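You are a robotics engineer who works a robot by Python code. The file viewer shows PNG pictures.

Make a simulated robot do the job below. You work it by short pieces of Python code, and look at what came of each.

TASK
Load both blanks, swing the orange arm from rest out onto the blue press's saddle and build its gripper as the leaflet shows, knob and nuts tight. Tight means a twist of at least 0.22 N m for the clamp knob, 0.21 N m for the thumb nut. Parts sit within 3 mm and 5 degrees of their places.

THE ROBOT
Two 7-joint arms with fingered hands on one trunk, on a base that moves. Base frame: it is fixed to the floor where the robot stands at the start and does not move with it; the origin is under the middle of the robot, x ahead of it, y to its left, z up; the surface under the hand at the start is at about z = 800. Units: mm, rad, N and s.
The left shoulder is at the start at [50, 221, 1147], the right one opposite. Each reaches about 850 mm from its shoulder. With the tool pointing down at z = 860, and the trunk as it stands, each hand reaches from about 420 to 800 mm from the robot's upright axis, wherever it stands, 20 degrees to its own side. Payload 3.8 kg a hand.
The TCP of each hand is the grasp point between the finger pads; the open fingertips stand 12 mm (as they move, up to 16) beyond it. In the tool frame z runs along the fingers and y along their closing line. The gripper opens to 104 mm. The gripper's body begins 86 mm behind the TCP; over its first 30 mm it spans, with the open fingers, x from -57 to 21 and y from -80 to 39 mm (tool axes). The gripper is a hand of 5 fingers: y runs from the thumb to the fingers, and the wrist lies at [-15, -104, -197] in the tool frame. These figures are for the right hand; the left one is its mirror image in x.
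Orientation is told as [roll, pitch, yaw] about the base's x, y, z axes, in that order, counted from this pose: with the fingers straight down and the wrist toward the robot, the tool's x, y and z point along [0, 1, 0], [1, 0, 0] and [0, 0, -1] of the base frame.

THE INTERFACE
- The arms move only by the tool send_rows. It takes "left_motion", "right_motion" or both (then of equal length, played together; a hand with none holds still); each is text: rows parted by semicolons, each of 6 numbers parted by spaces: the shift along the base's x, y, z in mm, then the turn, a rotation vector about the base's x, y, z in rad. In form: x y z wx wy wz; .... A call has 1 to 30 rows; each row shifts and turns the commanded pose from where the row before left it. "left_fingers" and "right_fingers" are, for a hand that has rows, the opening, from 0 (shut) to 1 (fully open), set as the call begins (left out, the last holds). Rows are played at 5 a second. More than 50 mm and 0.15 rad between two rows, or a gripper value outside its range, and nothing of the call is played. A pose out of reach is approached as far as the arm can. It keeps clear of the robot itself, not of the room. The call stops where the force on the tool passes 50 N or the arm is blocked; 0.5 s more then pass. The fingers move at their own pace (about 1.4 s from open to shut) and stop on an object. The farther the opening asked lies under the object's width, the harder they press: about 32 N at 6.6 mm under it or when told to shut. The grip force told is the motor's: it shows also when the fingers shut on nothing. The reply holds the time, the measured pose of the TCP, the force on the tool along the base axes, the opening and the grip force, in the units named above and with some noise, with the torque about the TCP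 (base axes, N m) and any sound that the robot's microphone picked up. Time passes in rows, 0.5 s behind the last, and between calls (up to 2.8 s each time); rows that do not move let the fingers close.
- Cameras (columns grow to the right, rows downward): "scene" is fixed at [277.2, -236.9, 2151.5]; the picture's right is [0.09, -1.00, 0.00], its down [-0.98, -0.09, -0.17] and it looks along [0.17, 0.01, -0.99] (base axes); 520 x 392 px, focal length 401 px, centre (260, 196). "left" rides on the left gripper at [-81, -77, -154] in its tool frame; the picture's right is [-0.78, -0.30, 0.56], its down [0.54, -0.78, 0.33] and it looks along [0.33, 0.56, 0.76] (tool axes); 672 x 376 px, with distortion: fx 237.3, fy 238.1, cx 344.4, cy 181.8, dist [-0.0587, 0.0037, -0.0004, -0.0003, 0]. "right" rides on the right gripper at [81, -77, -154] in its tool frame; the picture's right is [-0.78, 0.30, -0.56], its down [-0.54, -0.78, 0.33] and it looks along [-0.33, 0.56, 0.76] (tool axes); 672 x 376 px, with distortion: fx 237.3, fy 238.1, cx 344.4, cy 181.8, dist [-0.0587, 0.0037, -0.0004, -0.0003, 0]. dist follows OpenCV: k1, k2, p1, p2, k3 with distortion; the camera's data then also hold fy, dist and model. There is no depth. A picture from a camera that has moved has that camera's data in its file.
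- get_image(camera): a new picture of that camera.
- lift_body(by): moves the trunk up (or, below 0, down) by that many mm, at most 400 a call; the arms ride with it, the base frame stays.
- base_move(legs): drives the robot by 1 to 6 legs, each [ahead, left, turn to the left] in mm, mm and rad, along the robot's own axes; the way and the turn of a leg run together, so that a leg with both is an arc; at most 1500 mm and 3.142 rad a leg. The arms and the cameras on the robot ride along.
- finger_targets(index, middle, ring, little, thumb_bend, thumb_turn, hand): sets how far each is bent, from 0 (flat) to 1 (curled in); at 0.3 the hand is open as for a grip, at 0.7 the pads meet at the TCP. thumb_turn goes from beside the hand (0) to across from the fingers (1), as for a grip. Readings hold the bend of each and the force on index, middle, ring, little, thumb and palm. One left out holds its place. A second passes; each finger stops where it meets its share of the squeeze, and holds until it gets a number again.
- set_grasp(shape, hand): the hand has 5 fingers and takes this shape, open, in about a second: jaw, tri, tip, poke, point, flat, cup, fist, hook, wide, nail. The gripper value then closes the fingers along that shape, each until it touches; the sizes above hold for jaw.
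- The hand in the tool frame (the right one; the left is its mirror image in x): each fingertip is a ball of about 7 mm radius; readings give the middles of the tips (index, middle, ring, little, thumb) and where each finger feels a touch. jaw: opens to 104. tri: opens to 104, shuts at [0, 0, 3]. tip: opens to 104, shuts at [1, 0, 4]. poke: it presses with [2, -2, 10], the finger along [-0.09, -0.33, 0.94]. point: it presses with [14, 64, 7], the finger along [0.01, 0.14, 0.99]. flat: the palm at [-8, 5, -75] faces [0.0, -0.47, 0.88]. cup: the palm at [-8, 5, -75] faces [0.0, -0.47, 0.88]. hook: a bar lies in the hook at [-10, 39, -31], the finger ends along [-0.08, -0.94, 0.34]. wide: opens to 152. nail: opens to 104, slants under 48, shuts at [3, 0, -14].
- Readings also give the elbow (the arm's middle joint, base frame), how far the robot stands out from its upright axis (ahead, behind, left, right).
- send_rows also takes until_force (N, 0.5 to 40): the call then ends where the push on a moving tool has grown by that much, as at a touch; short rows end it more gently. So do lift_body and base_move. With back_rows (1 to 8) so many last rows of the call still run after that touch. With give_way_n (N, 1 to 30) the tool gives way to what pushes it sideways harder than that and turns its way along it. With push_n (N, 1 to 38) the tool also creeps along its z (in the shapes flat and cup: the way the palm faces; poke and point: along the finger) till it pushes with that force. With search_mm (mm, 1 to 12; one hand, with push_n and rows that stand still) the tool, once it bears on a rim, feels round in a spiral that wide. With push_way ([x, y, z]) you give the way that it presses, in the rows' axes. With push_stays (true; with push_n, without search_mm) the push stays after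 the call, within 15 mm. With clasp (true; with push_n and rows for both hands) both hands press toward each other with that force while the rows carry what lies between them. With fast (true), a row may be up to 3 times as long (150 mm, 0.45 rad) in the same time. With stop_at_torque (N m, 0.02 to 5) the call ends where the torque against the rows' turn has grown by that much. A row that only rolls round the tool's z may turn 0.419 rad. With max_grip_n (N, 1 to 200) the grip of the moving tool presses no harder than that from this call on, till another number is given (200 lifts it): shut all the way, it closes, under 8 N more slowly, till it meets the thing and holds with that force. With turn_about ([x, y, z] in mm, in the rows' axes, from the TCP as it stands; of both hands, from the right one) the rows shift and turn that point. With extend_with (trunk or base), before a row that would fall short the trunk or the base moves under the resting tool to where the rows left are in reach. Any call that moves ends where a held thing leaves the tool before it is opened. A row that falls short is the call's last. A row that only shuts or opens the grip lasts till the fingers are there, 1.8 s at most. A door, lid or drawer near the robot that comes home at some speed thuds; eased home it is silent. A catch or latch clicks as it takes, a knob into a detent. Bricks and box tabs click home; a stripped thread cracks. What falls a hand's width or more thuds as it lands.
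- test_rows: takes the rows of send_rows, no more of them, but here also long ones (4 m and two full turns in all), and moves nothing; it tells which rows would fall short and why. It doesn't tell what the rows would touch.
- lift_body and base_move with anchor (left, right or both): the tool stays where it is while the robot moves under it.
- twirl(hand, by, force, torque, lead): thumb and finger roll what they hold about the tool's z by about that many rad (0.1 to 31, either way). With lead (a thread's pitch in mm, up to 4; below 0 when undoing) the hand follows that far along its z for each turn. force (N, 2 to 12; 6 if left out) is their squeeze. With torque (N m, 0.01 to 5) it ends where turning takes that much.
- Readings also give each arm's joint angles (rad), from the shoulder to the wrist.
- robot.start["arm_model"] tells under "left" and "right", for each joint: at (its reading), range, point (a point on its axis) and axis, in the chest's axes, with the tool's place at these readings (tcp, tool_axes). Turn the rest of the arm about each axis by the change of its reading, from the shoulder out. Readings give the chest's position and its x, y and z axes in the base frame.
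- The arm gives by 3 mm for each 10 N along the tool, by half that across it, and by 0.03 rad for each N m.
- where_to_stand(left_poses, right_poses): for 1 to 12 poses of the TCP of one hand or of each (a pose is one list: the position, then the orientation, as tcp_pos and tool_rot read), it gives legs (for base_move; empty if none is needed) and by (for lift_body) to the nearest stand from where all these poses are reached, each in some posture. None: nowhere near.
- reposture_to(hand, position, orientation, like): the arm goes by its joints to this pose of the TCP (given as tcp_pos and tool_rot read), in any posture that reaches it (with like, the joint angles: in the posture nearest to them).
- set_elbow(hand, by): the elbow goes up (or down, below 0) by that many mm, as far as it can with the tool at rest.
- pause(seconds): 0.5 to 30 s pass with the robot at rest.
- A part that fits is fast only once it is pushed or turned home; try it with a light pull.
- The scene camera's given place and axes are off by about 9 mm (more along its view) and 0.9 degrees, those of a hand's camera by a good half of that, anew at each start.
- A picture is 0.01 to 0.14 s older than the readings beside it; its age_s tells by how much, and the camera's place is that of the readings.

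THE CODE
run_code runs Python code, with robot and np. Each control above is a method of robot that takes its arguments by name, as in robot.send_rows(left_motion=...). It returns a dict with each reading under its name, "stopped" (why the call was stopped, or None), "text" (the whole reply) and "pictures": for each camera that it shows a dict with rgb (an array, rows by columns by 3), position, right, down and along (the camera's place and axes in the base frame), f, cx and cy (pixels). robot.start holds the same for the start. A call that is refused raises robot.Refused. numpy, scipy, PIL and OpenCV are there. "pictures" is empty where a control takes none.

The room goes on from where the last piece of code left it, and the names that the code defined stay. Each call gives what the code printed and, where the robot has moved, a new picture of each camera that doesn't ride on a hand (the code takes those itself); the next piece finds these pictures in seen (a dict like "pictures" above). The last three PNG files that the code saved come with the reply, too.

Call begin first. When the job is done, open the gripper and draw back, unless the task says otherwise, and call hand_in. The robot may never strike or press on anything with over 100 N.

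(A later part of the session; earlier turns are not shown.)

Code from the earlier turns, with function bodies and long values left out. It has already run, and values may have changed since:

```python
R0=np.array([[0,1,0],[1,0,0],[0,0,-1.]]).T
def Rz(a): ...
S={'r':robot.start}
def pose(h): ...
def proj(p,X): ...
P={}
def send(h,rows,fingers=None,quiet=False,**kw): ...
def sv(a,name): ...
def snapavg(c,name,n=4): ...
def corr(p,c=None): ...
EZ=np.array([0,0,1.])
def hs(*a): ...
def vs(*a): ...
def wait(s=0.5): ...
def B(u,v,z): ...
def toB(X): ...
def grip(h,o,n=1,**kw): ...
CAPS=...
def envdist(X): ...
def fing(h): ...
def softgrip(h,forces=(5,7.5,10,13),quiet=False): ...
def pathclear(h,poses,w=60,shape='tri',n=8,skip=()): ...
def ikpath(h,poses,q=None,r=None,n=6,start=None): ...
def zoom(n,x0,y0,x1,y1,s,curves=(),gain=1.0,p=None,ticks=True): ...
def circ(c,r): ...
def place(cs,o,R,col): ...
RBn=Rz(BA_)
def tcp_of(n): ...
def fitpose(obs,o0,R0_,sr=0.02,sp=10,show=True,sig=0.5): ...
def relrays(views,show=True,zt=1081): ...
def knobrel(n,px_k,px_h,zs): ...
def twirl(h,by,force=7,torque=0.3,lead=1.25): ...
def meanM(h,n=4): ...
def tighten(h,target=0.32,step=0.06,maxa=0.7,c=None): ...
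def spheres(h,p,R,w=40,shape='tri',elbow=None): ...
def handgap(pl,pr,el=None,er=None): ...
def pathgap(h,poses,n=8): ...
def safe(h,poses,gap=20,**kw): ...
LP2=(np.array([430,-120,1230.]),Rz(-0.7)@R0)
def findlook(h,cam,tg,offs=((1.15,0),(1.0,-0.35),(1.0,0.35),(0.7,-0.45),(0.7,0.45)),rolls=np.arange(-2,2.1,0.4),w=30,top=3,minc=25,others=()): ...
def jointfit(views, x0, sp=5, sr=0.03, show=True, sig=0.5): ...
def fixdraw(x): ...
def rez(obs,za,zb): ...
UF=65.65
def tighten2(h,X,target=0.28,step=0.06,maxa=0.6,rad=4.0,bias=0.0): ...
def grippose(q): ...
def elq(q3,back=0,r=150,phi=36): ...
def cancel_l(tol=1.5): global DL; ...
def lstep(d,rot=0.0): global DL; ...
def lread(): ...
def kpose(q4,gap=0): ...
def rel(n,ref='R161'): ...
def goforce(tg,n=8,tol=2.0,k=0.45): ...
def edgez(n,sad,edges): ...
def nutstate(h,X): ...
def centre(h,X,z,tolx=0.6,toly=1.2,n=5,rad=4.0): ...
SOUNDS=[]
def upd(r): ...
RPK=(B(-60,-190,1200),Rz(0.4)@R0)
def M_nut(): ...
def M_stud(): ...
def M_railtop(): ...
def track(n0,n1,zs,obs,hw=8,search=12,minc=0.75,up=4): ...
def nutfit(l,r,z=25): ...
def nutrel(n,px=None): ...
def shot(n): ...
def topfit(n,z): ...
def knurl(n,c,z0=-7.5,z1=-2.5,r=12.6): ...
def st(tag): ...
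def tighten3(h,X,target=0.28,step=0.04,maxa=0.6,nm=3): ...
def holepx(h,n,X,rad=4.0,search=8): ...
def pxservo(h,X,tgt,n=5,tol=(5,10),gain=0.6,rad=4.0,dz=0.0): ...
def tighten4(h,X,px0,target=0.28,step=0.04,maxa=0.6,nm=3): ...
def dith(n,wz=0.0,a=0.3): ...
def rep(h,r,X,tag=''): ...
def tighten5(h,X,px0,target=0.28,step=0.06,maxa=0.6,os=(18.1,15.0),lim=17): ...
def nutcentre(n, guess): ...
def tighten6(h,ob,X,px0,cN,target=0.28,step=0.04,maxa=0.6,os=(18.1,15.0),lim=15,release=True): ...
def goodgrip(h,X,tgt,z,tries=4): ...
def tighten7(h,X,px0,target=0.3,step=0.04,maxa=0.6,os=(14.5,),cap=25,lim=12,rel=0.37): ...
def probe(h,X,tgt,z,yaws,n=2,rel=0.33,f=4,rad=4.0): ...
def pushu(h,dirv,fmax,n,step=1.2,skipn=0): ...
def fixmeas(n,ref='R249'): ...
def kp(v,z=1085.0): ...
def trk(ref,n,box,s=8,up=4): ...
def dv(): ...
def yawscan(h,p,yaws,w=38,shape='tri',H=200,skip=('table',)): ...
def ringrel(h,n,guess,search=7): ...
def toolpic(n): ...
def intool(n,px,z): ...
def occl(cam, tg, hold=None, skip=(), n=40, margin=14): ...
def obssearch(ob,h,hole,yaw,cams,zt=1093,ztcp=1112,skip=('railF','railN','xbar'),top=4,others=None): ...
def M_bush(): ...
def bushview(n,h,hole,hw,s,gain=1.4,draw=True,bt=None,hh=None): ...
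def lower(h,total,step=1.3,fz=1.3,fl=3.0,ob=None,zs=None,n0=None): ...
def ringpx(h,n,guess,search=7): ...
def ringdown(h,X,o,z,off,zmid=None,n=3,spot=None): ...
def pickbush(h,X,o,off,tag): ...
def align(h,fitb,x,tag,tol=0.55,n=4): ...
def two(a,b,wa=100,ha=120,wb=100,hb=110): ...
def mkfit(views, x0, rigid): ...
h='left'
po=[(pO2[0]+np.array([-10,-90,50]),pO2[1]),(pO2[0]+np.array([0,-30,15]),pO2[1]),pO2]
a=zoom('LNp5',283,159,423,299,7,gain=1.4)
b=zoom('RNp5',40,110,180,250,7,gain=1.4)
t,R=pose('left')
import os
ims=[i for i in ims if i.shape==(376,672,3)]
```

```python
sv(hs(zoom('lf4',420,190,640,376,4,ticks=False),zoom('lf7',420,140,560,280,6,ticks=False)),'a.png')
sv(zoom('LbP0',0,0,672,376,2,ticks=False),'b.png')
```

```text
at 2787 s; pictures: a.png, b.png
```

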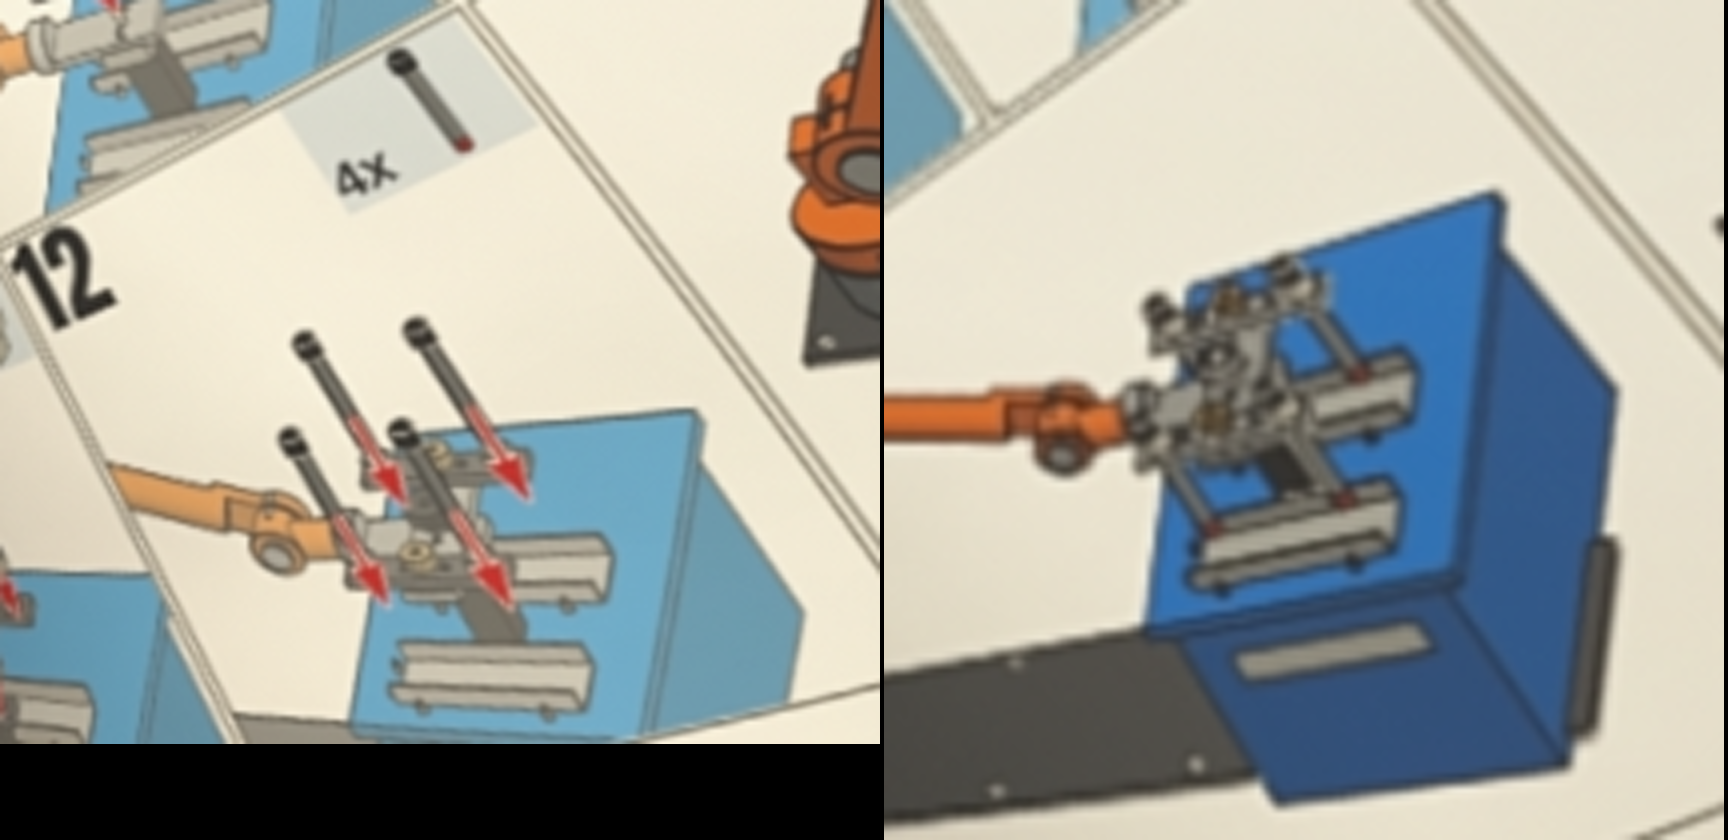

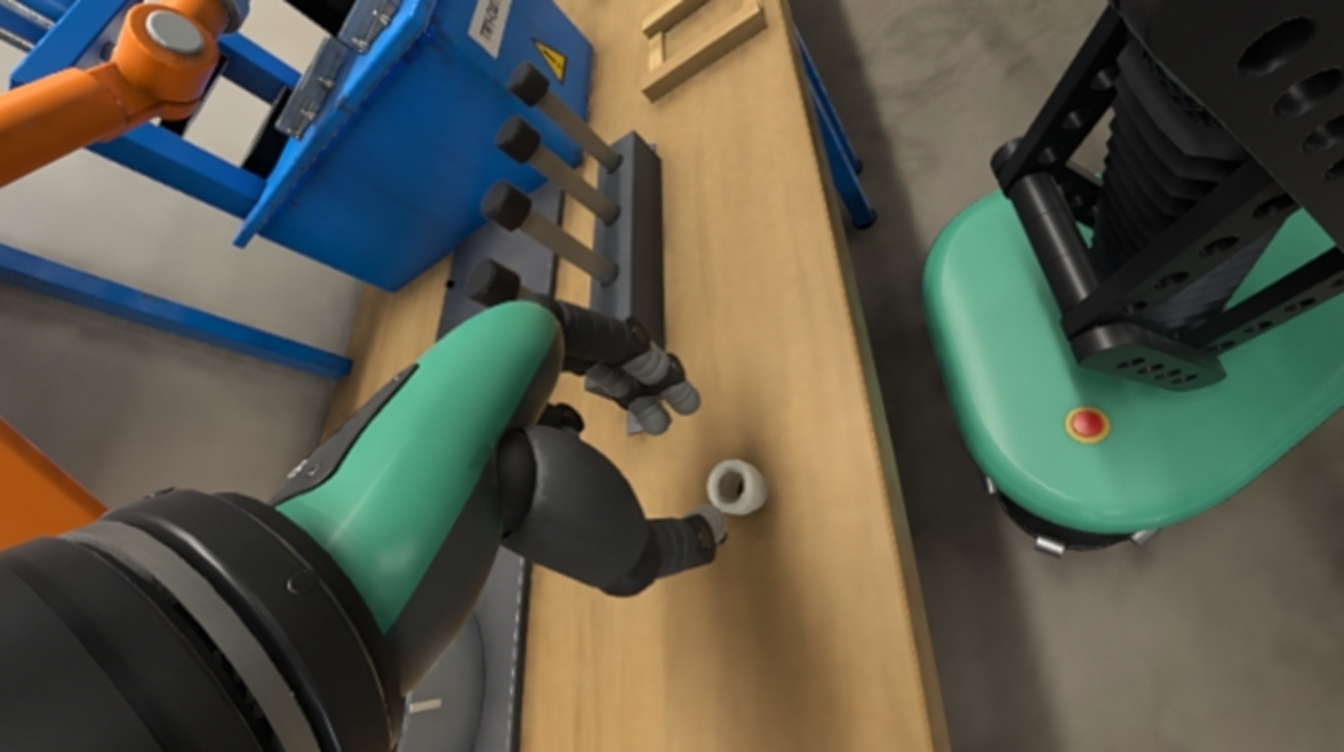

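```python
PLV=[318.1,268.8,219.1,169.6]
for v in (PLV[0],PLV[3]):
    print('plunger',v); yawscan('left',B(-184.4,v,915),np.arange(-1.4,0.3,0.3),w=33,H=200,skip=('table','plg0','plg1','plg2','plg3'))
for ho in ((UF,-47.5),(-UF,-47.5),(UF,47.5),(-UF,47.5)):
    print('hole',ho); yawscan('left',B(*ho,1115),np.arange(-1.4,0.3,0.3),w=33,H=130,skip=('bushFm','bushFp','bushNm','bushNp'))
cur=[]
for v in PLV:
    for z,r_ in ((920,10),(903,10),(830,6)): cur+=place([circ((0,0,0),r_)],B(-184.4,v,z),RBn,(0,255,0))
sv(zoom('LbP0',210,20,350,180,6,cur,gain=1.4),'a.png')
print(S['r']['left_fingertips'] if 'left_fingertips' in S['r'] else [k for k in S['r'] if k.startswith('left')])
```

```text
plunger 318.1
-1.4 margin 0.39 wrist-shoulder 411 (72, 'o_el', 'palm') [(84, 'rack', 'finger'), (102, 'o_up', 'wrist')]
-1.1 margin 0.27 wrist-shoulder 385 (66, 'o_el', 'knuckle') [(84, 'rack', 'finger'), (114, 'o_up', 'palm')]
-0.8 margin 0.16 wrist-shoulder 362 (65, 'o_el', 'knuckle') [(84, 'rack', 'finger'), (109, 'o_up', 'knuckle')]
-0.5 margin 0.08 wrist-shoulder 344 (71, 'o_el', 'knuckle') [(84, 'rack', 'finger'), (107, 'o_up', 'knuckle')]
-0.2 margin 0.04 wrist-shoulder 336 (80, 'o_el', 'finger') [(85, 'rack', 'finger'), (111, 'o_up', 'knuckle')]
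0.1 margin 0.05 wrist-shoulder 337 (82, 'o_el', 'finger') [(85, 'rack', 'finger'), (120, 'o_up', 'knuckle')]
plunger 169.6
-1.4 margin 0.42 wrist-shoulder 423 (38, 'bed', 'finger') [(38, 'bed', 'knuckle'), (55, 'body', 'knuckle')]
-1.1 margin 0.33 wrist-shoulder 400 (36, 'bed', 'finger') [(38, 'bed', 'finger'), (54, 'body', 'finger')]
-0.8 margin 0.26 wrist-shoulder 384 (37, 'bed', 'finger') [(39, 'bed', 'finger'), (54, 'body', 'finger')]
-0.5 margin 0.23 wrist-shoulder 377 (37, 'bed', 'finger') [(39, 'bed', 'finger'), (55, 'body', 'finger')]
-0.2 margin 0.23 wrist-shoulder 381 (43, 'bed', 'finger') [(44, 'bed', 'finger'), (61, 'body', 'finger')]
0.1 margin 0.15 wrist-shoulder 394 (53, 'bed', 'finger') [(53, 'bed', 'finger'), (70, 'body', 'finger')]
hole (65.65, -47.5)
-1.4 None
-1.1 None
-0.8 None
-0.5 None
-0.2 None
0.1 None
hole (-65.65, -47.5)
-1.4 margin 0.24 wrist-shoulder 572 (18, 'nutN', 'thumb') [(18, 'nutN', 'thumb'), (23, 'stA', 'thumb')]
-1.1 margin 0.29 wrist-shoulder 551 (22, 'nutN', 'thumb') [(22, 'nutN', 'thumb'), (28, 'stA', 'thumb')]
-0.8 margin 0.29 wrist-shoulder 540 (28, 'nutN', 'thumb') [(28, 'nutN', 'thumb'), (29, 'railN', 'finger')]
-0.5 margin 0.24 wrist-shoulder 540 (29, 'railN', 'finger') [(29, 'railN', 'finger'), (35, 'nutN', 'thumb')]
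-0.2 margin 0.15 wrist-shoulder 551 (31, 'railN', 'finger') [(31, 'railN', 'finger'), (34, 'knob', 'finger')]
0.1 margin 0.03 wrist-shoulder 571 (29, 'knob', 'finger') [(29, 'knob', 'finger'), (30, 'railN', 'finger')]
hole (65.65, 47.5)
-1.4 None
-1.1 None
-0.8 margin 0.24 wrist-shoulder 600 (18, 'nutF', 'finger') [(18, 'nutF', 'finger'), (24, 'stB', 'finger')]
-0.5 margin 0.26 wrist-shoulder 592 (25, 'nutF', 'finger') [(25, 'nutF', 'finger'), (28, 'railF', 'finger')]
-0.2 margin 0.20 wrist-shoulder 594 (30, 'railF', 'finger') [(30, 'railF', 'finger'), (33, 'nutF', 'finger')]
0.1 margin 0.03 wrist-shoulder 607 (30, 'railF', 'finger') [(30, 'railF', 'finger'), (38, 'knob', 'thumb')]
hole (-65.65, 47.5)
-1.4 margin 0.56 wrist-shoulder 524 (10, 'nutN', 'finger') [(10, 'nutN', 'finger'), (16, 'stA', 'finger')]
-1.1 margin 0.57 wrist-shoulder 500 (12, 'nutN', 'finger') [(12, 'nutN', 'finger'), (18, 'stA', 'finger')]
-0.8 margin 0.56 wrist-shoulder 484 (18, 'nutN', 'finger') [(18, 'nutN', 'finger'), (24, 'stA', 'finger')]
-0.5 margin 0.54 wrist-shoulder 480 (25, 'nutN', 'finger') [(25, 'nutN', 'finger'), (28, 'railN', 'finger')]
-0.2 margin 0.41 wrist-shoulder 486 (30, 'knob', 'finger') [(30, 'knob', 'finger'), (31, 'railN', 'finger')]
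0.1 margin 0.26 wrist-shoulder 503 (30, 'railN', 'finger') [(30, 'railN', 'finger'), (34, 'o_fl', 'finger')]
[[-8.0, 23.7, 4.2], [9.0, 23.0, 4.1], [25.5, -6.5, -55.7], [36.9, -8.6, -62.2], [0.1, -25.3, 2.7]]
at 2787 s; pictures: a.png
```

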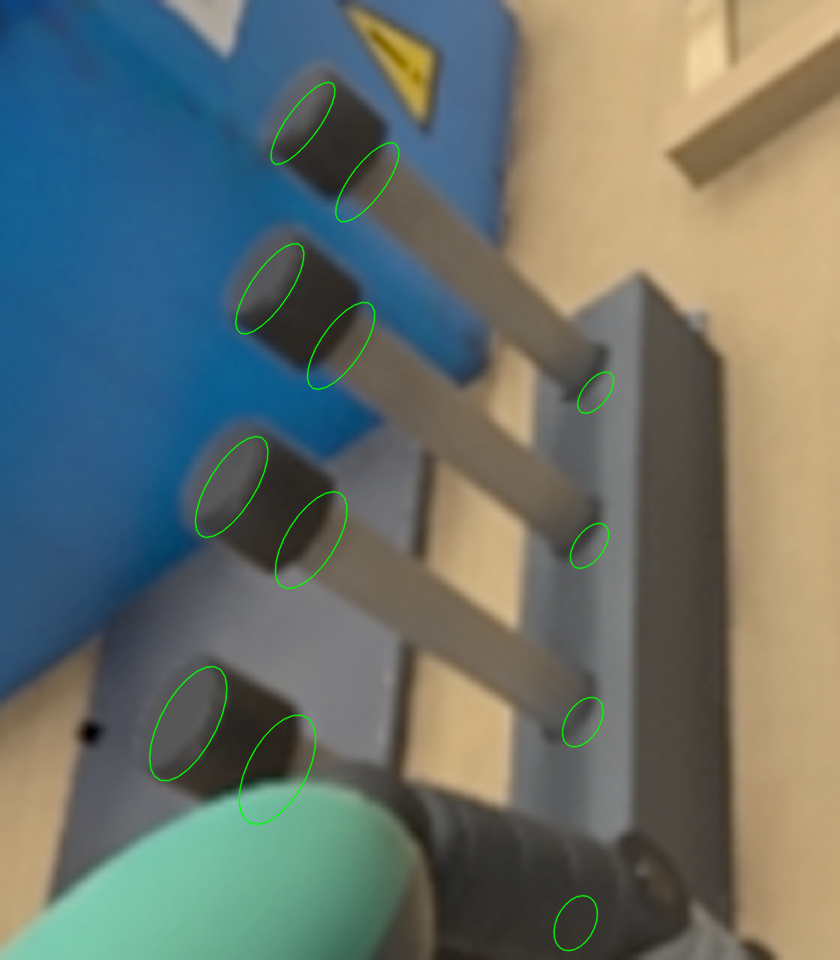

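```python
h='left'; Rp=Rz(-0.9)@R0; N=B(-184.4,PLV[0],922)
grip(h,0.37,n=1)
ps=[(np.r_[N[:2]+np.array([-20,0]),1180],Rp),(np.r_[N[:2],1040],Rp),(np.r_[N[:2],965],Rp)]
print(ikpath(h,ps)[2]); print(pathclear(h,ps,w=40,shape='tri',skip=('table',)))
safe(h,ps,w=40,shape='tri',minc=15,skip=('table',))
wait(0.6); snapavg(h,'Lp0a',4)
def plcur(X,col=(0,255,0),L=92): return place([circ((0,0,0),11),circ((0,0,-15),11),circ((0,0,-L),6)],X,RBn,col)
cur=sum([plcur(B(-184.4,v,922)) for v in PLV],[])
sv(hs(zoom('Lp0a',280,60,480,300,4,gain=1.6),zoom('Lp0a',280,60,480,300,4,cur,gain=1.6)),'a.png')
```

```text
0.1393686665439806
[(64, 'o_el', 'finger'), (67, 'o_el', 'knuckle'), (47, 'plg1', 'finger')]
hand gap (416, 'cam', 'cam')
left [ 320.6 -120.4 1179.2] elbow [91.5, 239.3, 1308.0] [(107, 'o_el', 'knuckle'), (115, 'o_up', 'knuckle')]
left [ 343.1 -121.  1040.2] elbow [94.8, 233.1, 1274.8] [(66, 'o_el', 'knuckle'), (73, 'o_up', 'knuckle')]
left [ 341.1 -119.   964.3] elbow [96.6, 227.2, 1247.8] [(46, 'plg1', 'finger'), (51, 'plg0', 'finger')]
at 2792 s; pictures: scene, a.png
```

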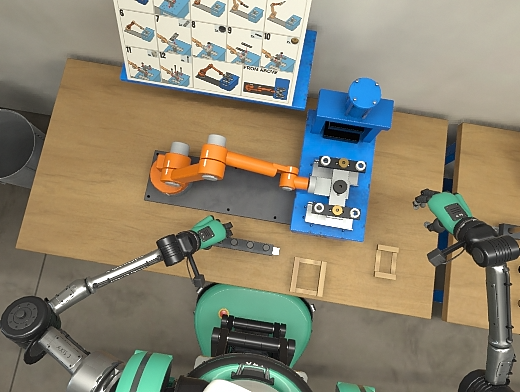

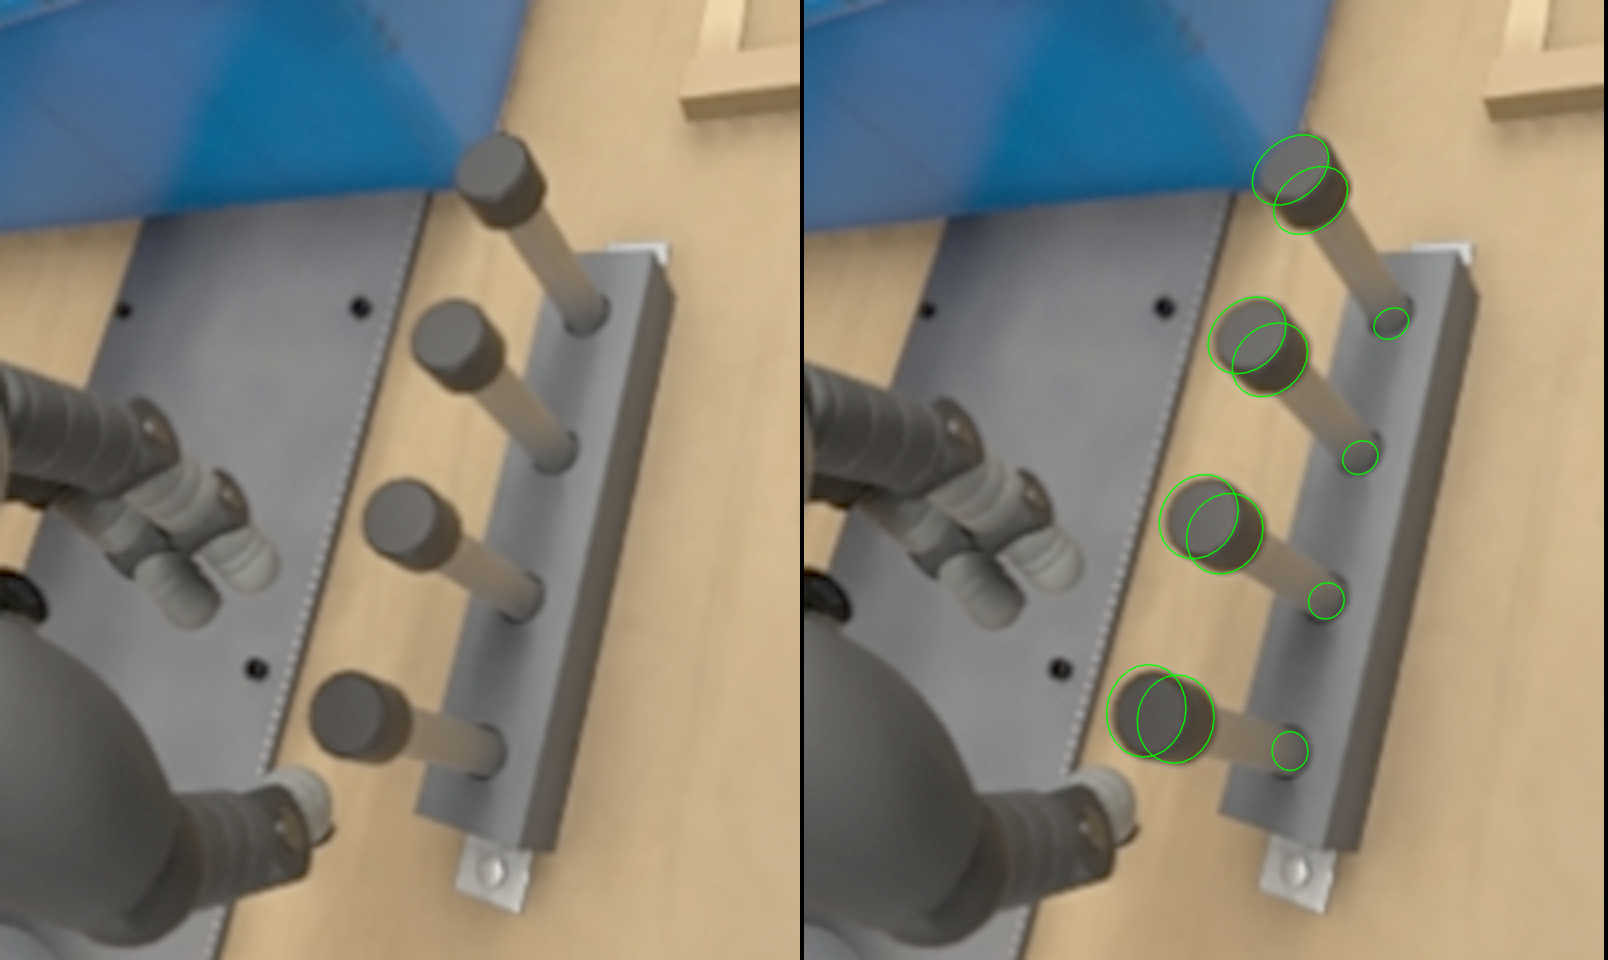

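```python
from scipy.ndimage import map_coordinates, gaussian_filter
from scipy.spatial import ConvexHull
from scipy.optimize import minimize
def headsil(p,X,r=11,H=15):
    a=np.linspace(0,2*np.pi,48,endpoint=False); c=np.c_[np.cos(a),np.sin(a),0*a]
    Q=proj(p,np.vstack([X+c*(r-1),X+c*r-EZ*1,X+c*r-EZ*(H-1),X+c*(r-1)-EZ*H])); Q=Q[ConvexHull(Q).vertices]
    Q=np.vstack([Q,Q[:1]]); s=np.r_[0,np.cumsum(np.linalg.norm(np.diff(Q,axis=0),axis=1))]; k=np.linspace(0,s[-1],64,endpoint=False)
    W=np.c_[np.interp(k,s,Q[:,0]),np.interp(k,s,Q[:,1])]; T=np.roll(W,-1,0)-np.roll(W,1,0); Nn=np.c_[T[:,1],-T[:,0]]; Nn/=np.linalg.norm(Nn,axis=1)[:,None]
    if ((W-W.mean(0))*Nn).sum()<0: Nn=-Nn
    return W,Nn
def headscore(p,g,X,r=11,H=15):
    W,Nn=headsil(p,X,r,H); f=lambda Q: map_coordinates(g,[Q[:,1],Q[:,0]],order=1,mode='nearest')
    d=np.linalg.norm(f3(g,W+Nn*1.0)-f3(g,W-Nn*1.0),axis=1); return np.minimum(d,60).mean()+0.2*d.mean()
def f3(g,Q): return np.stack([map_coordinates(g[...,c],[Q[:,1],Q[:,0]],order=1,mode='nearest') for c in range(3)],1)
def headspot(p,X,search=6,r=11,H=15):
    g=p['rgb'].astype(float); best=(-1,None)
    for dx in np.arange(-search,search+.1,1.0):
        for dy in np.arange(-search,search+.1,1.0):
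            Y=X+np.array([dx,dy,0]); s=headscore(p,g,Y,r,H)
            if s>best[0]: best=(s,Y)
    Y=best[1]; o=minimize(lambda d:-headscore(p,g,Y+np.r_[d,0],r,H),[0,0],method='Nelder-Mead',options=dict(initial_simplex=[[0,0],[.5,0],[0,.5]],xatol=0.05,fatol=0.05))
    return -o.fun,Y+np.r_[o.x,0]
for z in (918,922,926):
  for v in PLV[1:]:
    print(z,v,[ (round(s),toB(Y)) for s,Y in [headspot(corr(n),B(-184.4,v,z),8) for n in ('LbP0','Lp0a')]])
```

```text
918 268.8 [(50, array([-179.07,  261.79,  918.  ])), (83, array([-183.63,  267.94,  918.  ]))]
918 219.1 [(56, array([-178.39,  209.36,  918.  ])), (81, array([-183.37,  217.06,  918.  ]))]
918 169.6 [(54, array([-178.92,  158.  ,  918.  ])), (65, array([-183.7 ,  166.37,  918.  ]))]
922 268.8 [(51, array([-185.06,  267.91,  922.  ])), (83, array([-185.78,  268.83,  922.  ]))]
922 219.1 [(58, array([-184.78,  217.53,  922.  ])), (82, array([-185.7,  218.9,  922. ]))]
922 169.6 [(54, array([-185.12,  167.75,  922.  ])), (65, array([-185.66,  168.87,  922.  ]))]
926 268.8 [(50, array([-191.39,  274.16,  926.  ])), (82, array([-187.98,  269.65,  926.  ]))]
926 219.1 [(56, array([-191.31,  225.46,  926.  ])), (81, array([-187.88,  220.66,  926.  ]))]
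926 169.6 [(50, array([-191.11,  177.12,  926.  ])), (65, array([-187.89,  171.63,  926.  ]))]
at 2792 s; pictures: none, as the robot has not moved
```

```python
ZH=922.5
def headpx(h,n,guess,search=6):
    snapavg(h,n,3); p=corr(n); mx,X=headspot(p,np.array(guess,float),search); px=proj(p,X); t,R=pose(h); o=intool(n,px,t[2]-X[2]); print(n,'score %.0f'%mx,'head',toB(X),'in tool',o,'t',toB(t)); return X,o
X,o=headpx(h,'Lp0b',B(-186,318.8,ZH),4)
X,o=ringdown(h,X,o,ZH-3.5,np.array((0.2,-1.5)),zmid=940,spot=headpx)
snapavg(h,'Lp0c',3)
sv(hs(zoom('Lp0c',290,170,430,290,6,gain=1.6),zoom('Lp0c',290,170,430,290,6,plcur(X),gain=1.6)),'a.png'); fing(h)
```

```text
Lp0b score 83 head [-186.13  318.62  922.5 ] in tool [-0.18 -0.59 42.1 ] t [-185.12  319.36  964.6 ]
tmp score 76 head [-185.99  318.66  922.5 ] in tool [ 1.63 -0.52 19.5 ] t [-185.31  319.25  942.  ]
tmp score 80 head [-184.78  319.31  922.5 ] in tool [-0.16 -2.62 -4.9 ] t [-184.93  317.87  917.6 ]
tmp score 79 head [-187.24  319.12  922.5 ] in tool [-0.57 -1.76 -5.1 ] t [-184.9   319.07  917.4 ]
tmp score 80 head [-186.74  318.85  922.5 ] in tool [ 0.94 -1.4  -2.7 ] t [-184.83  317.87  919.8 ]
left w 37.2 g 0.1 ff [0.1, 0.0, 0.0, 0.1, 0.0, 0.1] tips [[-8.5, 26.3, 4.3], [8.7, 26.2, 4.1], [-0.3, -26.2, 2.4]] F [0.29, -0.21, -0.28] M [0.0, -0.02, 0.02]
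at 2800 s; pictures: scene, a.png
```

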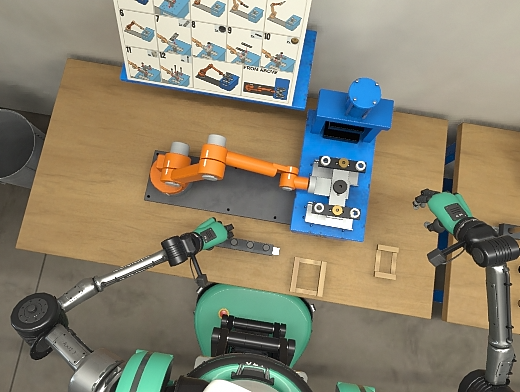

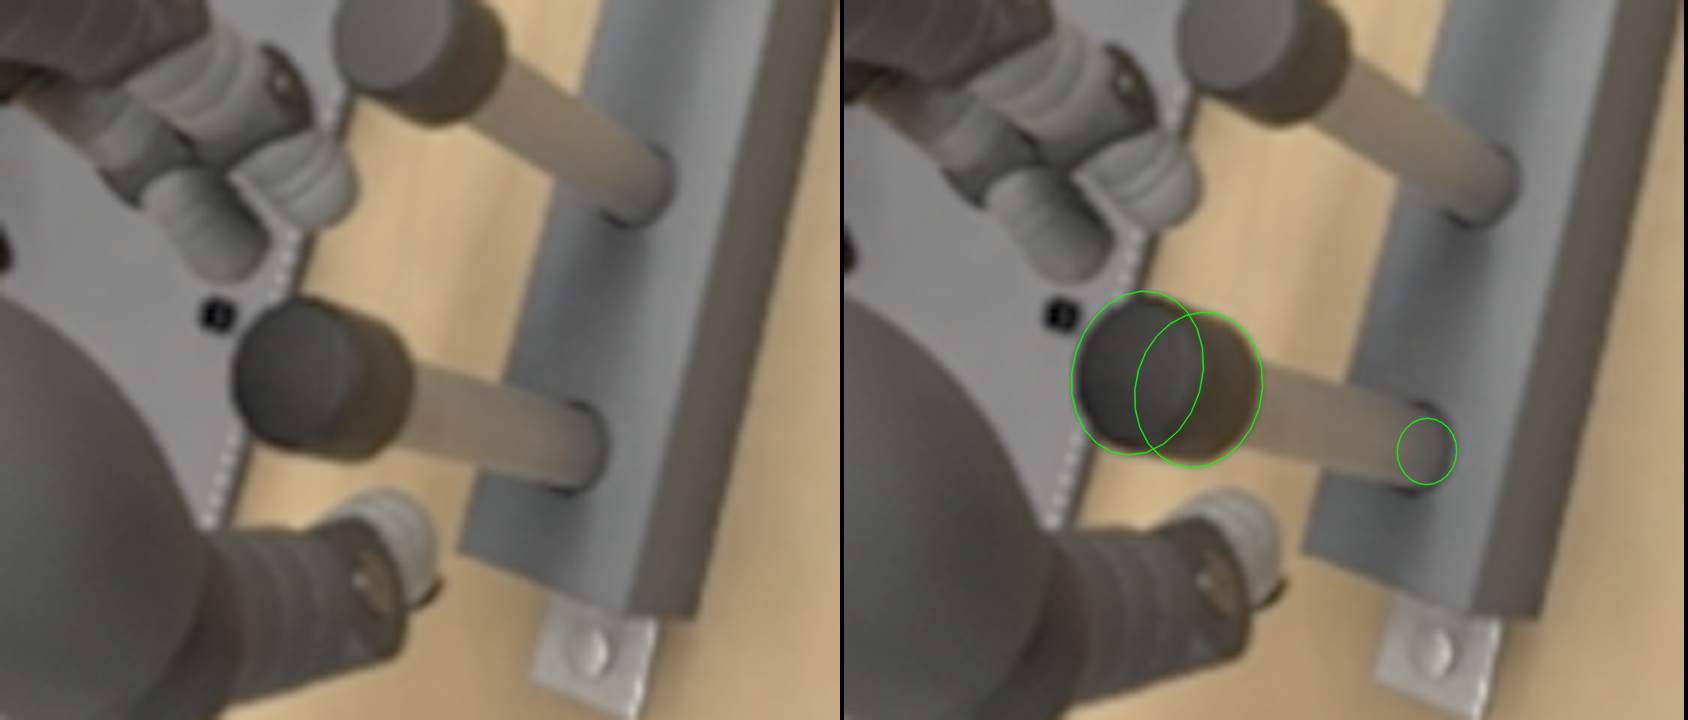

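```python
F0=wait(1.0)['left_mean force']; print(F0)
grip(h,0.28,n=2,max_grip_n=3); softgrip(h,(3,4,5.5,7)); snapavg(h,'Lp0d',3)
r=send(h,[np.r_[0,0,2.5,0,0,0]]*4,quiet=True); r=wait(1.0); print(r['left_mean force']); fing(h); snapavg(h,'Lp0e',3)
sv(hs(zoom('Lp0d',290,170,430,290,6,gain=1.6),zoom('Lp0e',290,170,430,290,6,gain=1.6)),'a.png')
```

```text
[-0.03, 0.01, -0.07]
left w 13.5 g 6.8 ff [4.1, 3.3, 0.0, 0.1, 6.5, 0.0] tips [[-9.3, 13.3, 4.6], [7.3, 14.3, 3.7], [-0.8, -16.1, 1.9]] F [0.18, -0.06, 0.42] M [0.06, -0.01, -0.03] left_touch=[[-5.5, 8.7, 4.2], [5.6, 11.4, 4.6], None, None, [0.8, -9.4, 3.6]]
[-0.04, -0.4, -0.37]
left w 13.5 g 6.7 ff [4.2, 3.3, 0.0, 0.1, 6.3, 0.0] tips [[-9.3, 13.3, 4.6], [7.3, 14.3, 3.7], [-0.8, -16.1, 1.9]] F [-0.04, -0.4, -0.37] M [-0.01, -0.04, 0.0] left_touch=[[-5.7, 8.6, 4.2], [5.1, 11.4, 4.4], None, None, [1.4, -9.9, 2.5]]
at 2807 s; pictures: scene, a.png
```

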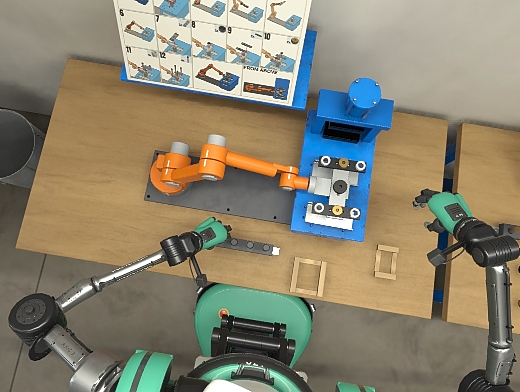

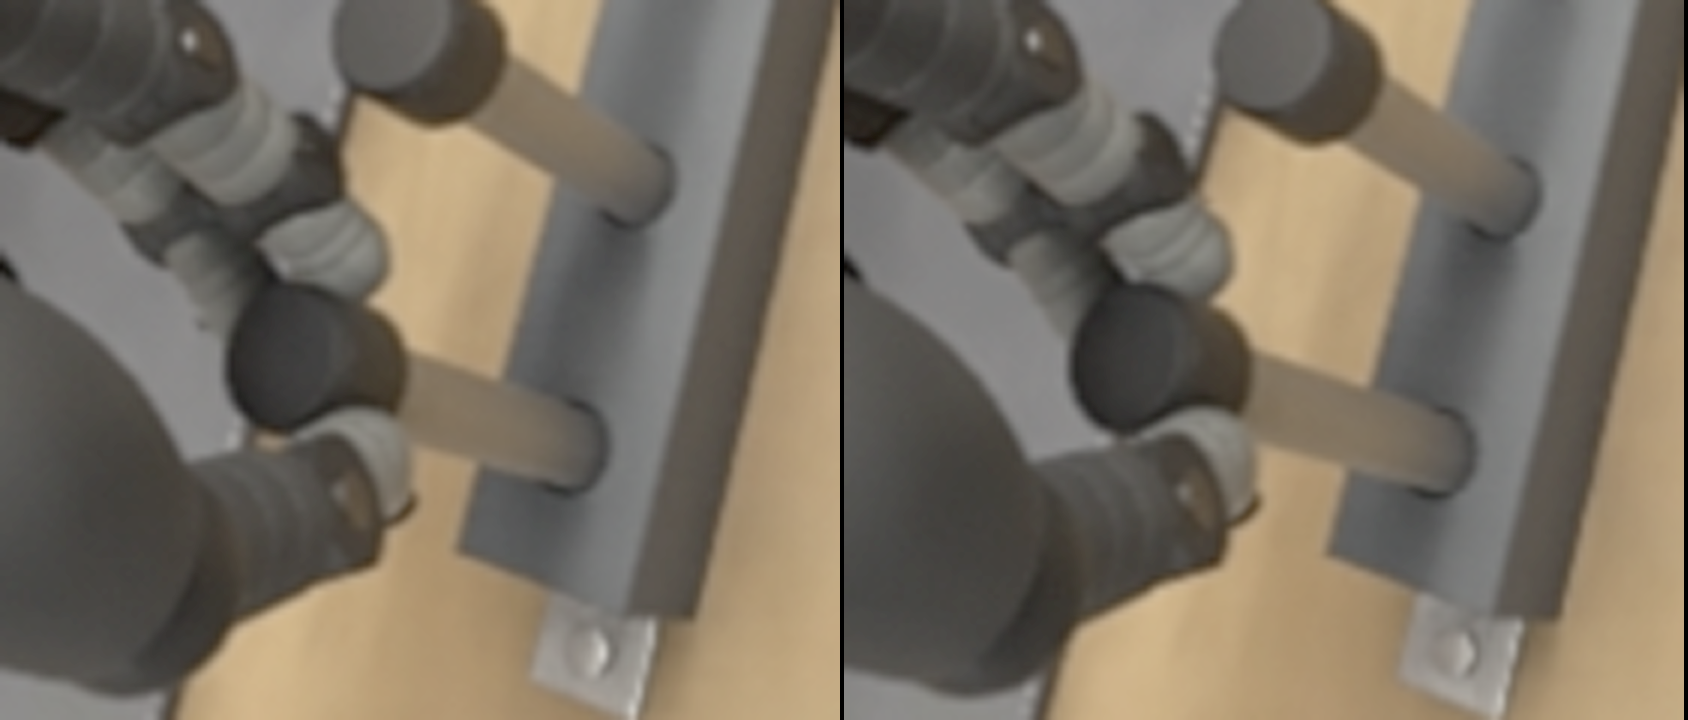

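```python
r=send(h,[np.r_[0,0,4,0,0,0]]*12,until_force=3); r=wait(1.0); fing(h); snapavg(h,'Lp0f',3)
del CAPS['plg0']
t,R=pose(h)
sv(hs(zoom('Lp0f',290,170,430,290,7,gain=1.6),zoom('Lp0f',290,170,430,290,7,plcur(t+R@np.array([0.2,0,-3]),L=118),gain=1.6)),'a.png')
```

```text
t=2810.2 left pos [341.9, -119.8, 976.7] rot [0.005, 0.005, -0.906] F [-0.8, -0.2, -0.7] M [-0.01, 0.01, -0.04] w 13.7 g 7.0 stop: None left_touch=[[-6.2, 9.0, 4.1], [5.8, 10.2, 2.5], None, None, [0.2, -10.2, 2.4]] left joints allow a turn about the tool's z of=[3.316, -2.443]
left w 13.9 g 6.6 ff [3.8, 3.5, 0.0, 0.0, 6.4, 0.0] tips [[-9.3, 13.3, 4.6], [9.0, 15.2, 3.7], [-0.8, -16.1, 3.0]] F [-0.2, 0.22, -0.61] M [0.01, 0.0, -0.03] left_touch=[[-6.2, 9.2, 4.3], [5.9, 9.6, 3.5], None, None, [0.4, -9.5, 2.6]]
at 2811 s; pictures: scene, a.png
```

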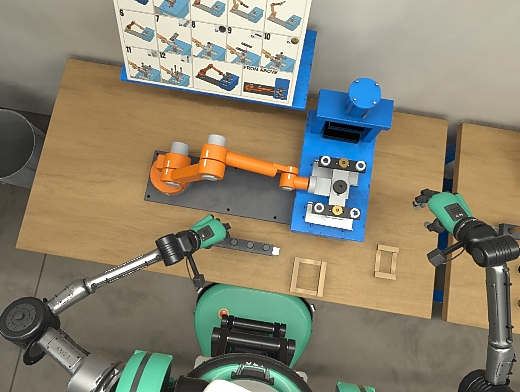

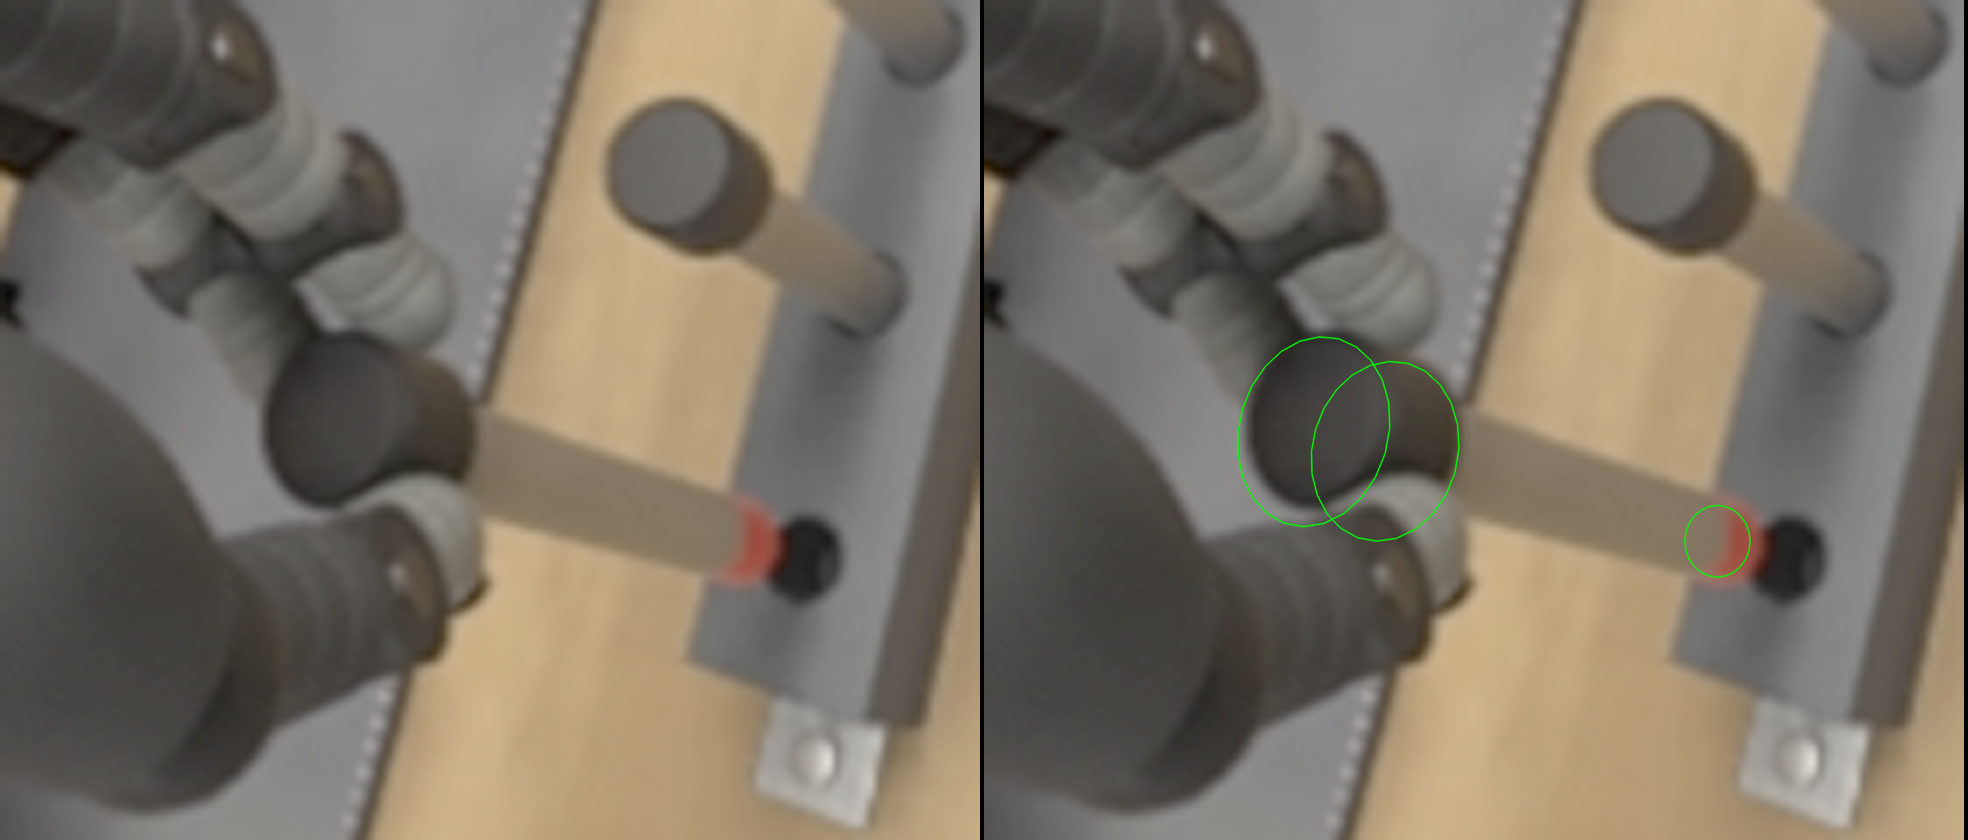

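```python
def plclear(h,poses,skip=(),n=12):
    out=[]; p0=pose(h)
    for p1 in poses:
        X=np.array([p0[0]+(p1[0]-p0[0])*k-EZ*z for k in np.linspace(0,1,n) for z in np.arange(10,125,10)]); D=envdist(X)
        out.append(sorted([(round(float(d.min()-8)),k) for k,d in D.items() if k not in skip])[0]); p0=p1
    return out
HOLE=(UF,47.5); YAW=-0.4; RH=Rz(YAW)@R0
cams=[(HOLE[0]+d*np.cos(a),HOLE[1]+d*np.sin(a),z) for d in (90,120,150,180) for a in np.radians([-40,-55,-70,-90,-110,-125,-140,-160,180]) for z in (1130,1150)]
cams=[tuple(np.round(c).tolist()) for c in cams]
oth=[(B(*HOLE,z),RH) for z in (1112,1150,1190,1230,1260)]
resP=obssearch('right','left',HOLE,YAW,cams,zt=1106,ztcp=1228,skip=('railF','railN','xbar','bushFp'),others=oth,top=10)
print()
oth=[(B(*HOLE,z),RH) for z in (1195,1230,1260)]
resP2=obssearch('right','left',HOLE,YAW,cams,zt=1106,ztcp=1228,skip=('railF','railN','xbar','bushFp'),others=oth,top=10)
```

```text
(156, (-84.0, 48.0, 1150.0), (36.8, 'o_fl'), (31, 'bushNp', 'cam'), 54) [  43.53  -90.14 1120.69] [-0.43 -0.72 -0.06]
(181, (-114.0, 48.0, 1130.0), (19.3, 'bushNp'), (32, 'bushNp', 'cam'), 31) [  22.11  -81.11 1161.78] [-0.88 -0.81  0.32]
(182, (-38.0, -100.0, 1130.0), (15.7, 'knob'), (31, 'railN', 'cam'), 43) [ 129.63  -57.66 1209.47] [-1.27 -0.89  1.62]
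(185, (-72.0, -68.0, 1150.0), (13.4, 'knob'), (33, 'bushNm', 'cam'), 96) [  81.75 -100.85 1042.82] [ 0.51 -0.56 -0.3 ]
(185, (-103.0, -14.0, 1150.0), (19.0, 'knob'), (38, 'nutN', 'cam'), 99) [  55.97 -113.71 1118.46] [-0.06 -0.9  -0.12]
(185, (-114.0, 48.0, 1150.0), (32.8, 'bushNp'), (42, 'bushNm', 'thumb'), 39) [  10.38  -95.79 1157.63] [-0.5  -0.96 -0.05]
(186, (-38.0, -100.0, 1150.0), (20.4, 'nutF'), (31, 'colR', 'finger'), 109) [ 118.82  -88.46 1042.86] [ 0.83 -0.5  -0.37]

(100, (-24.0, 48.0, 1150.0), (38.4, 'nutF'), (32, 'bushFm', 'thumb'), 52) [ 104.52  -92.12 1142.48] [-0.61 -0.74  0.06]
(156, (-84.0, 48.0, 1150.0), (36.8, 'o_fl'), (31, 'bushNp', 'cam'), 88) [  43.53  -90.14 1120.69] [-0.43 -0.72 -0.06]
(181, (-114.0, 48.0, 1130.0), (19.3, 'bushNp'), (32, 'bushNp', 'cam'), 73) [  22.11  -81.11 1161.78] [-0.88 -0.81  0.32]
(182, (-38.0, -100.0, 1130.0), (15.7, 'knob'), (31, 'railN', 'cam'), 42) [ 129.63  -57.66 1209.47] [-1.27 -0.89  1.62]
(185, (-72.0, -68.0, 1150.0), (13.4, 'knob'), (33, 'bushNm', 'cam'), 147) [  81.75 -100.85 1042.82] [ 0.51 -0.56 -0.3 ]
(185, (-103.0, -14.0, 1150.0), (19.0, 'knob'), (38, 'nutN', 'cam'), 123) [  55.97 -113.71 1118.46] [-0.06 -0.9  -0.12]
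(185, (-114.0, 48.0, 1150.0), (32.8, 'bushNp'), (45, 'bushNp', 'cam'), 61) [  25.41  165.56 1204.31] [-1.76  0.53  1.48]
(186, (-38.0, -100.0, 1150.0), (20.4, 'nutF'), (31, 'colR', 'finger'), 156) [ 118.82  -88.46 1042.86] [ 0.83 -0.5  -0.37]
at 2811 s; pictures: none, as the robot has not moved
```

```python
t,R=pose(h)
ps=[(np.r_[t[:2],1040],R),(np.r_[t[:2]+[-15,-5],1255],R),(B(-150,150,1262),Rz(-0.6)@R0),(B(-40,50,1262),RH),(B(HOLE[0],HOLE[1]+1.5,1262),RH)]
print(ikpath(h,ps)[2],pathclear(h,ps,w=25,shape='tri'),plclear(h,ps))
```

```text
0.17160187239707447 [(58, 'plg1', 'finger'), (66, 'o_el', 'knuckle'), (151, 'o_el', 'knuckle'), (154, 'knob', 'finger'), (57, 'cyl', 'finger')] [(17, 'rack'), (30, 'plg1'), (115, 'railN'), (34, 'bushNp'), (30, 'bushFp')]
at 2811 s; pictures: none, as the robot has not moved
```

```python
safe(h,ps,w=25,shape='tri',minc=15); wait(0.5); fing(h)
pO3=resP[4][5]
po=[(pO3[0]+np.array([-10,-50,45]),pO3[1]),pO3]
print(ikpath('right',po)[2],pathclear('right',po,w=35,shape='tri'),pathgap('right',po))
safe('right',po,w=35,shape='tri',minc=15); wait(0.6)
snapavg('left','Lp0g',3); snapavg('right','Rp0g',3)
sv(hs(zoom('Lp0g',290,170,430,290,7,gain=1.4),zoom('Rp0g',0,0,320,280,3,gain=1.4)),'a.png')
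```

```text
hand gap (117, 'cam', 'cam')
left [ 340.6 -119.5 1041.8] elbow [93.4, 236.7, 1277.1] [(68, 'o_el', 'knuckle'), (76, 'o_up', 'knuckle')]
left [ 328.2 -125.6 1252.7] elbow [124.9, 223.6, 1315.9] [(149, 'o_el', 'knuckle'), (158, 'o_up', 'knuckle')]
left [ 364.5 -289.7 1263.1] elbow [254.1, 84.3, 1338.8] [(187, 'bushNp', 'finger'), (192, 'railN', 'finger')]
left [ 471.  -396.3 1261. ] elbow [275.1, -46.4, 1360.9] [(153, 'knob', 'finger'), (157, 'cyl', 'finger')]
left [ 573.5 -403.8 1263. ] elbow [258.8, -123.4, 1383.9] [(58, 'cyl', 'finger'), (76, 'shelf', 'knuckle')]
left w 12.3 g 6.9 ff [3.6, 4.1, 0.1, 0.0, 6.6, 0.1] tips [[-9.6, 11.5, 5.1], [9.2, 15.4, 3.0], [0.1, -15.9, 3.6]] F [-0.19, -0.22, -0.82] M [-0.03, -0.03, -0.04] left_touch=[[-6.0, 7.9, 4.3], [5.6, 9.4, 3.8], None, None, [1.3, -9.7, 2.9]]
0.5051956069751293 [(83, 'bushNm', 'cam'), (38, 'nutN', 'cam')] (151, 'finger', 'finger')
hand gap (151, 'finger', 'finger')
right [ 545.4 -615.7 1164.7] elbow [24.6, -720.6, 1164.6] [(84, 'bushNm', 'cam'), (92, 'railN', 'cam')]
right [ 557.2 -565.3 1118.7] elbow [42.9, -680.7, 1123.1] [(37, 'nutN', 'cam'), (43, 'stA', 'cam')]
at 2828 s; pictures: scene, a.png
```

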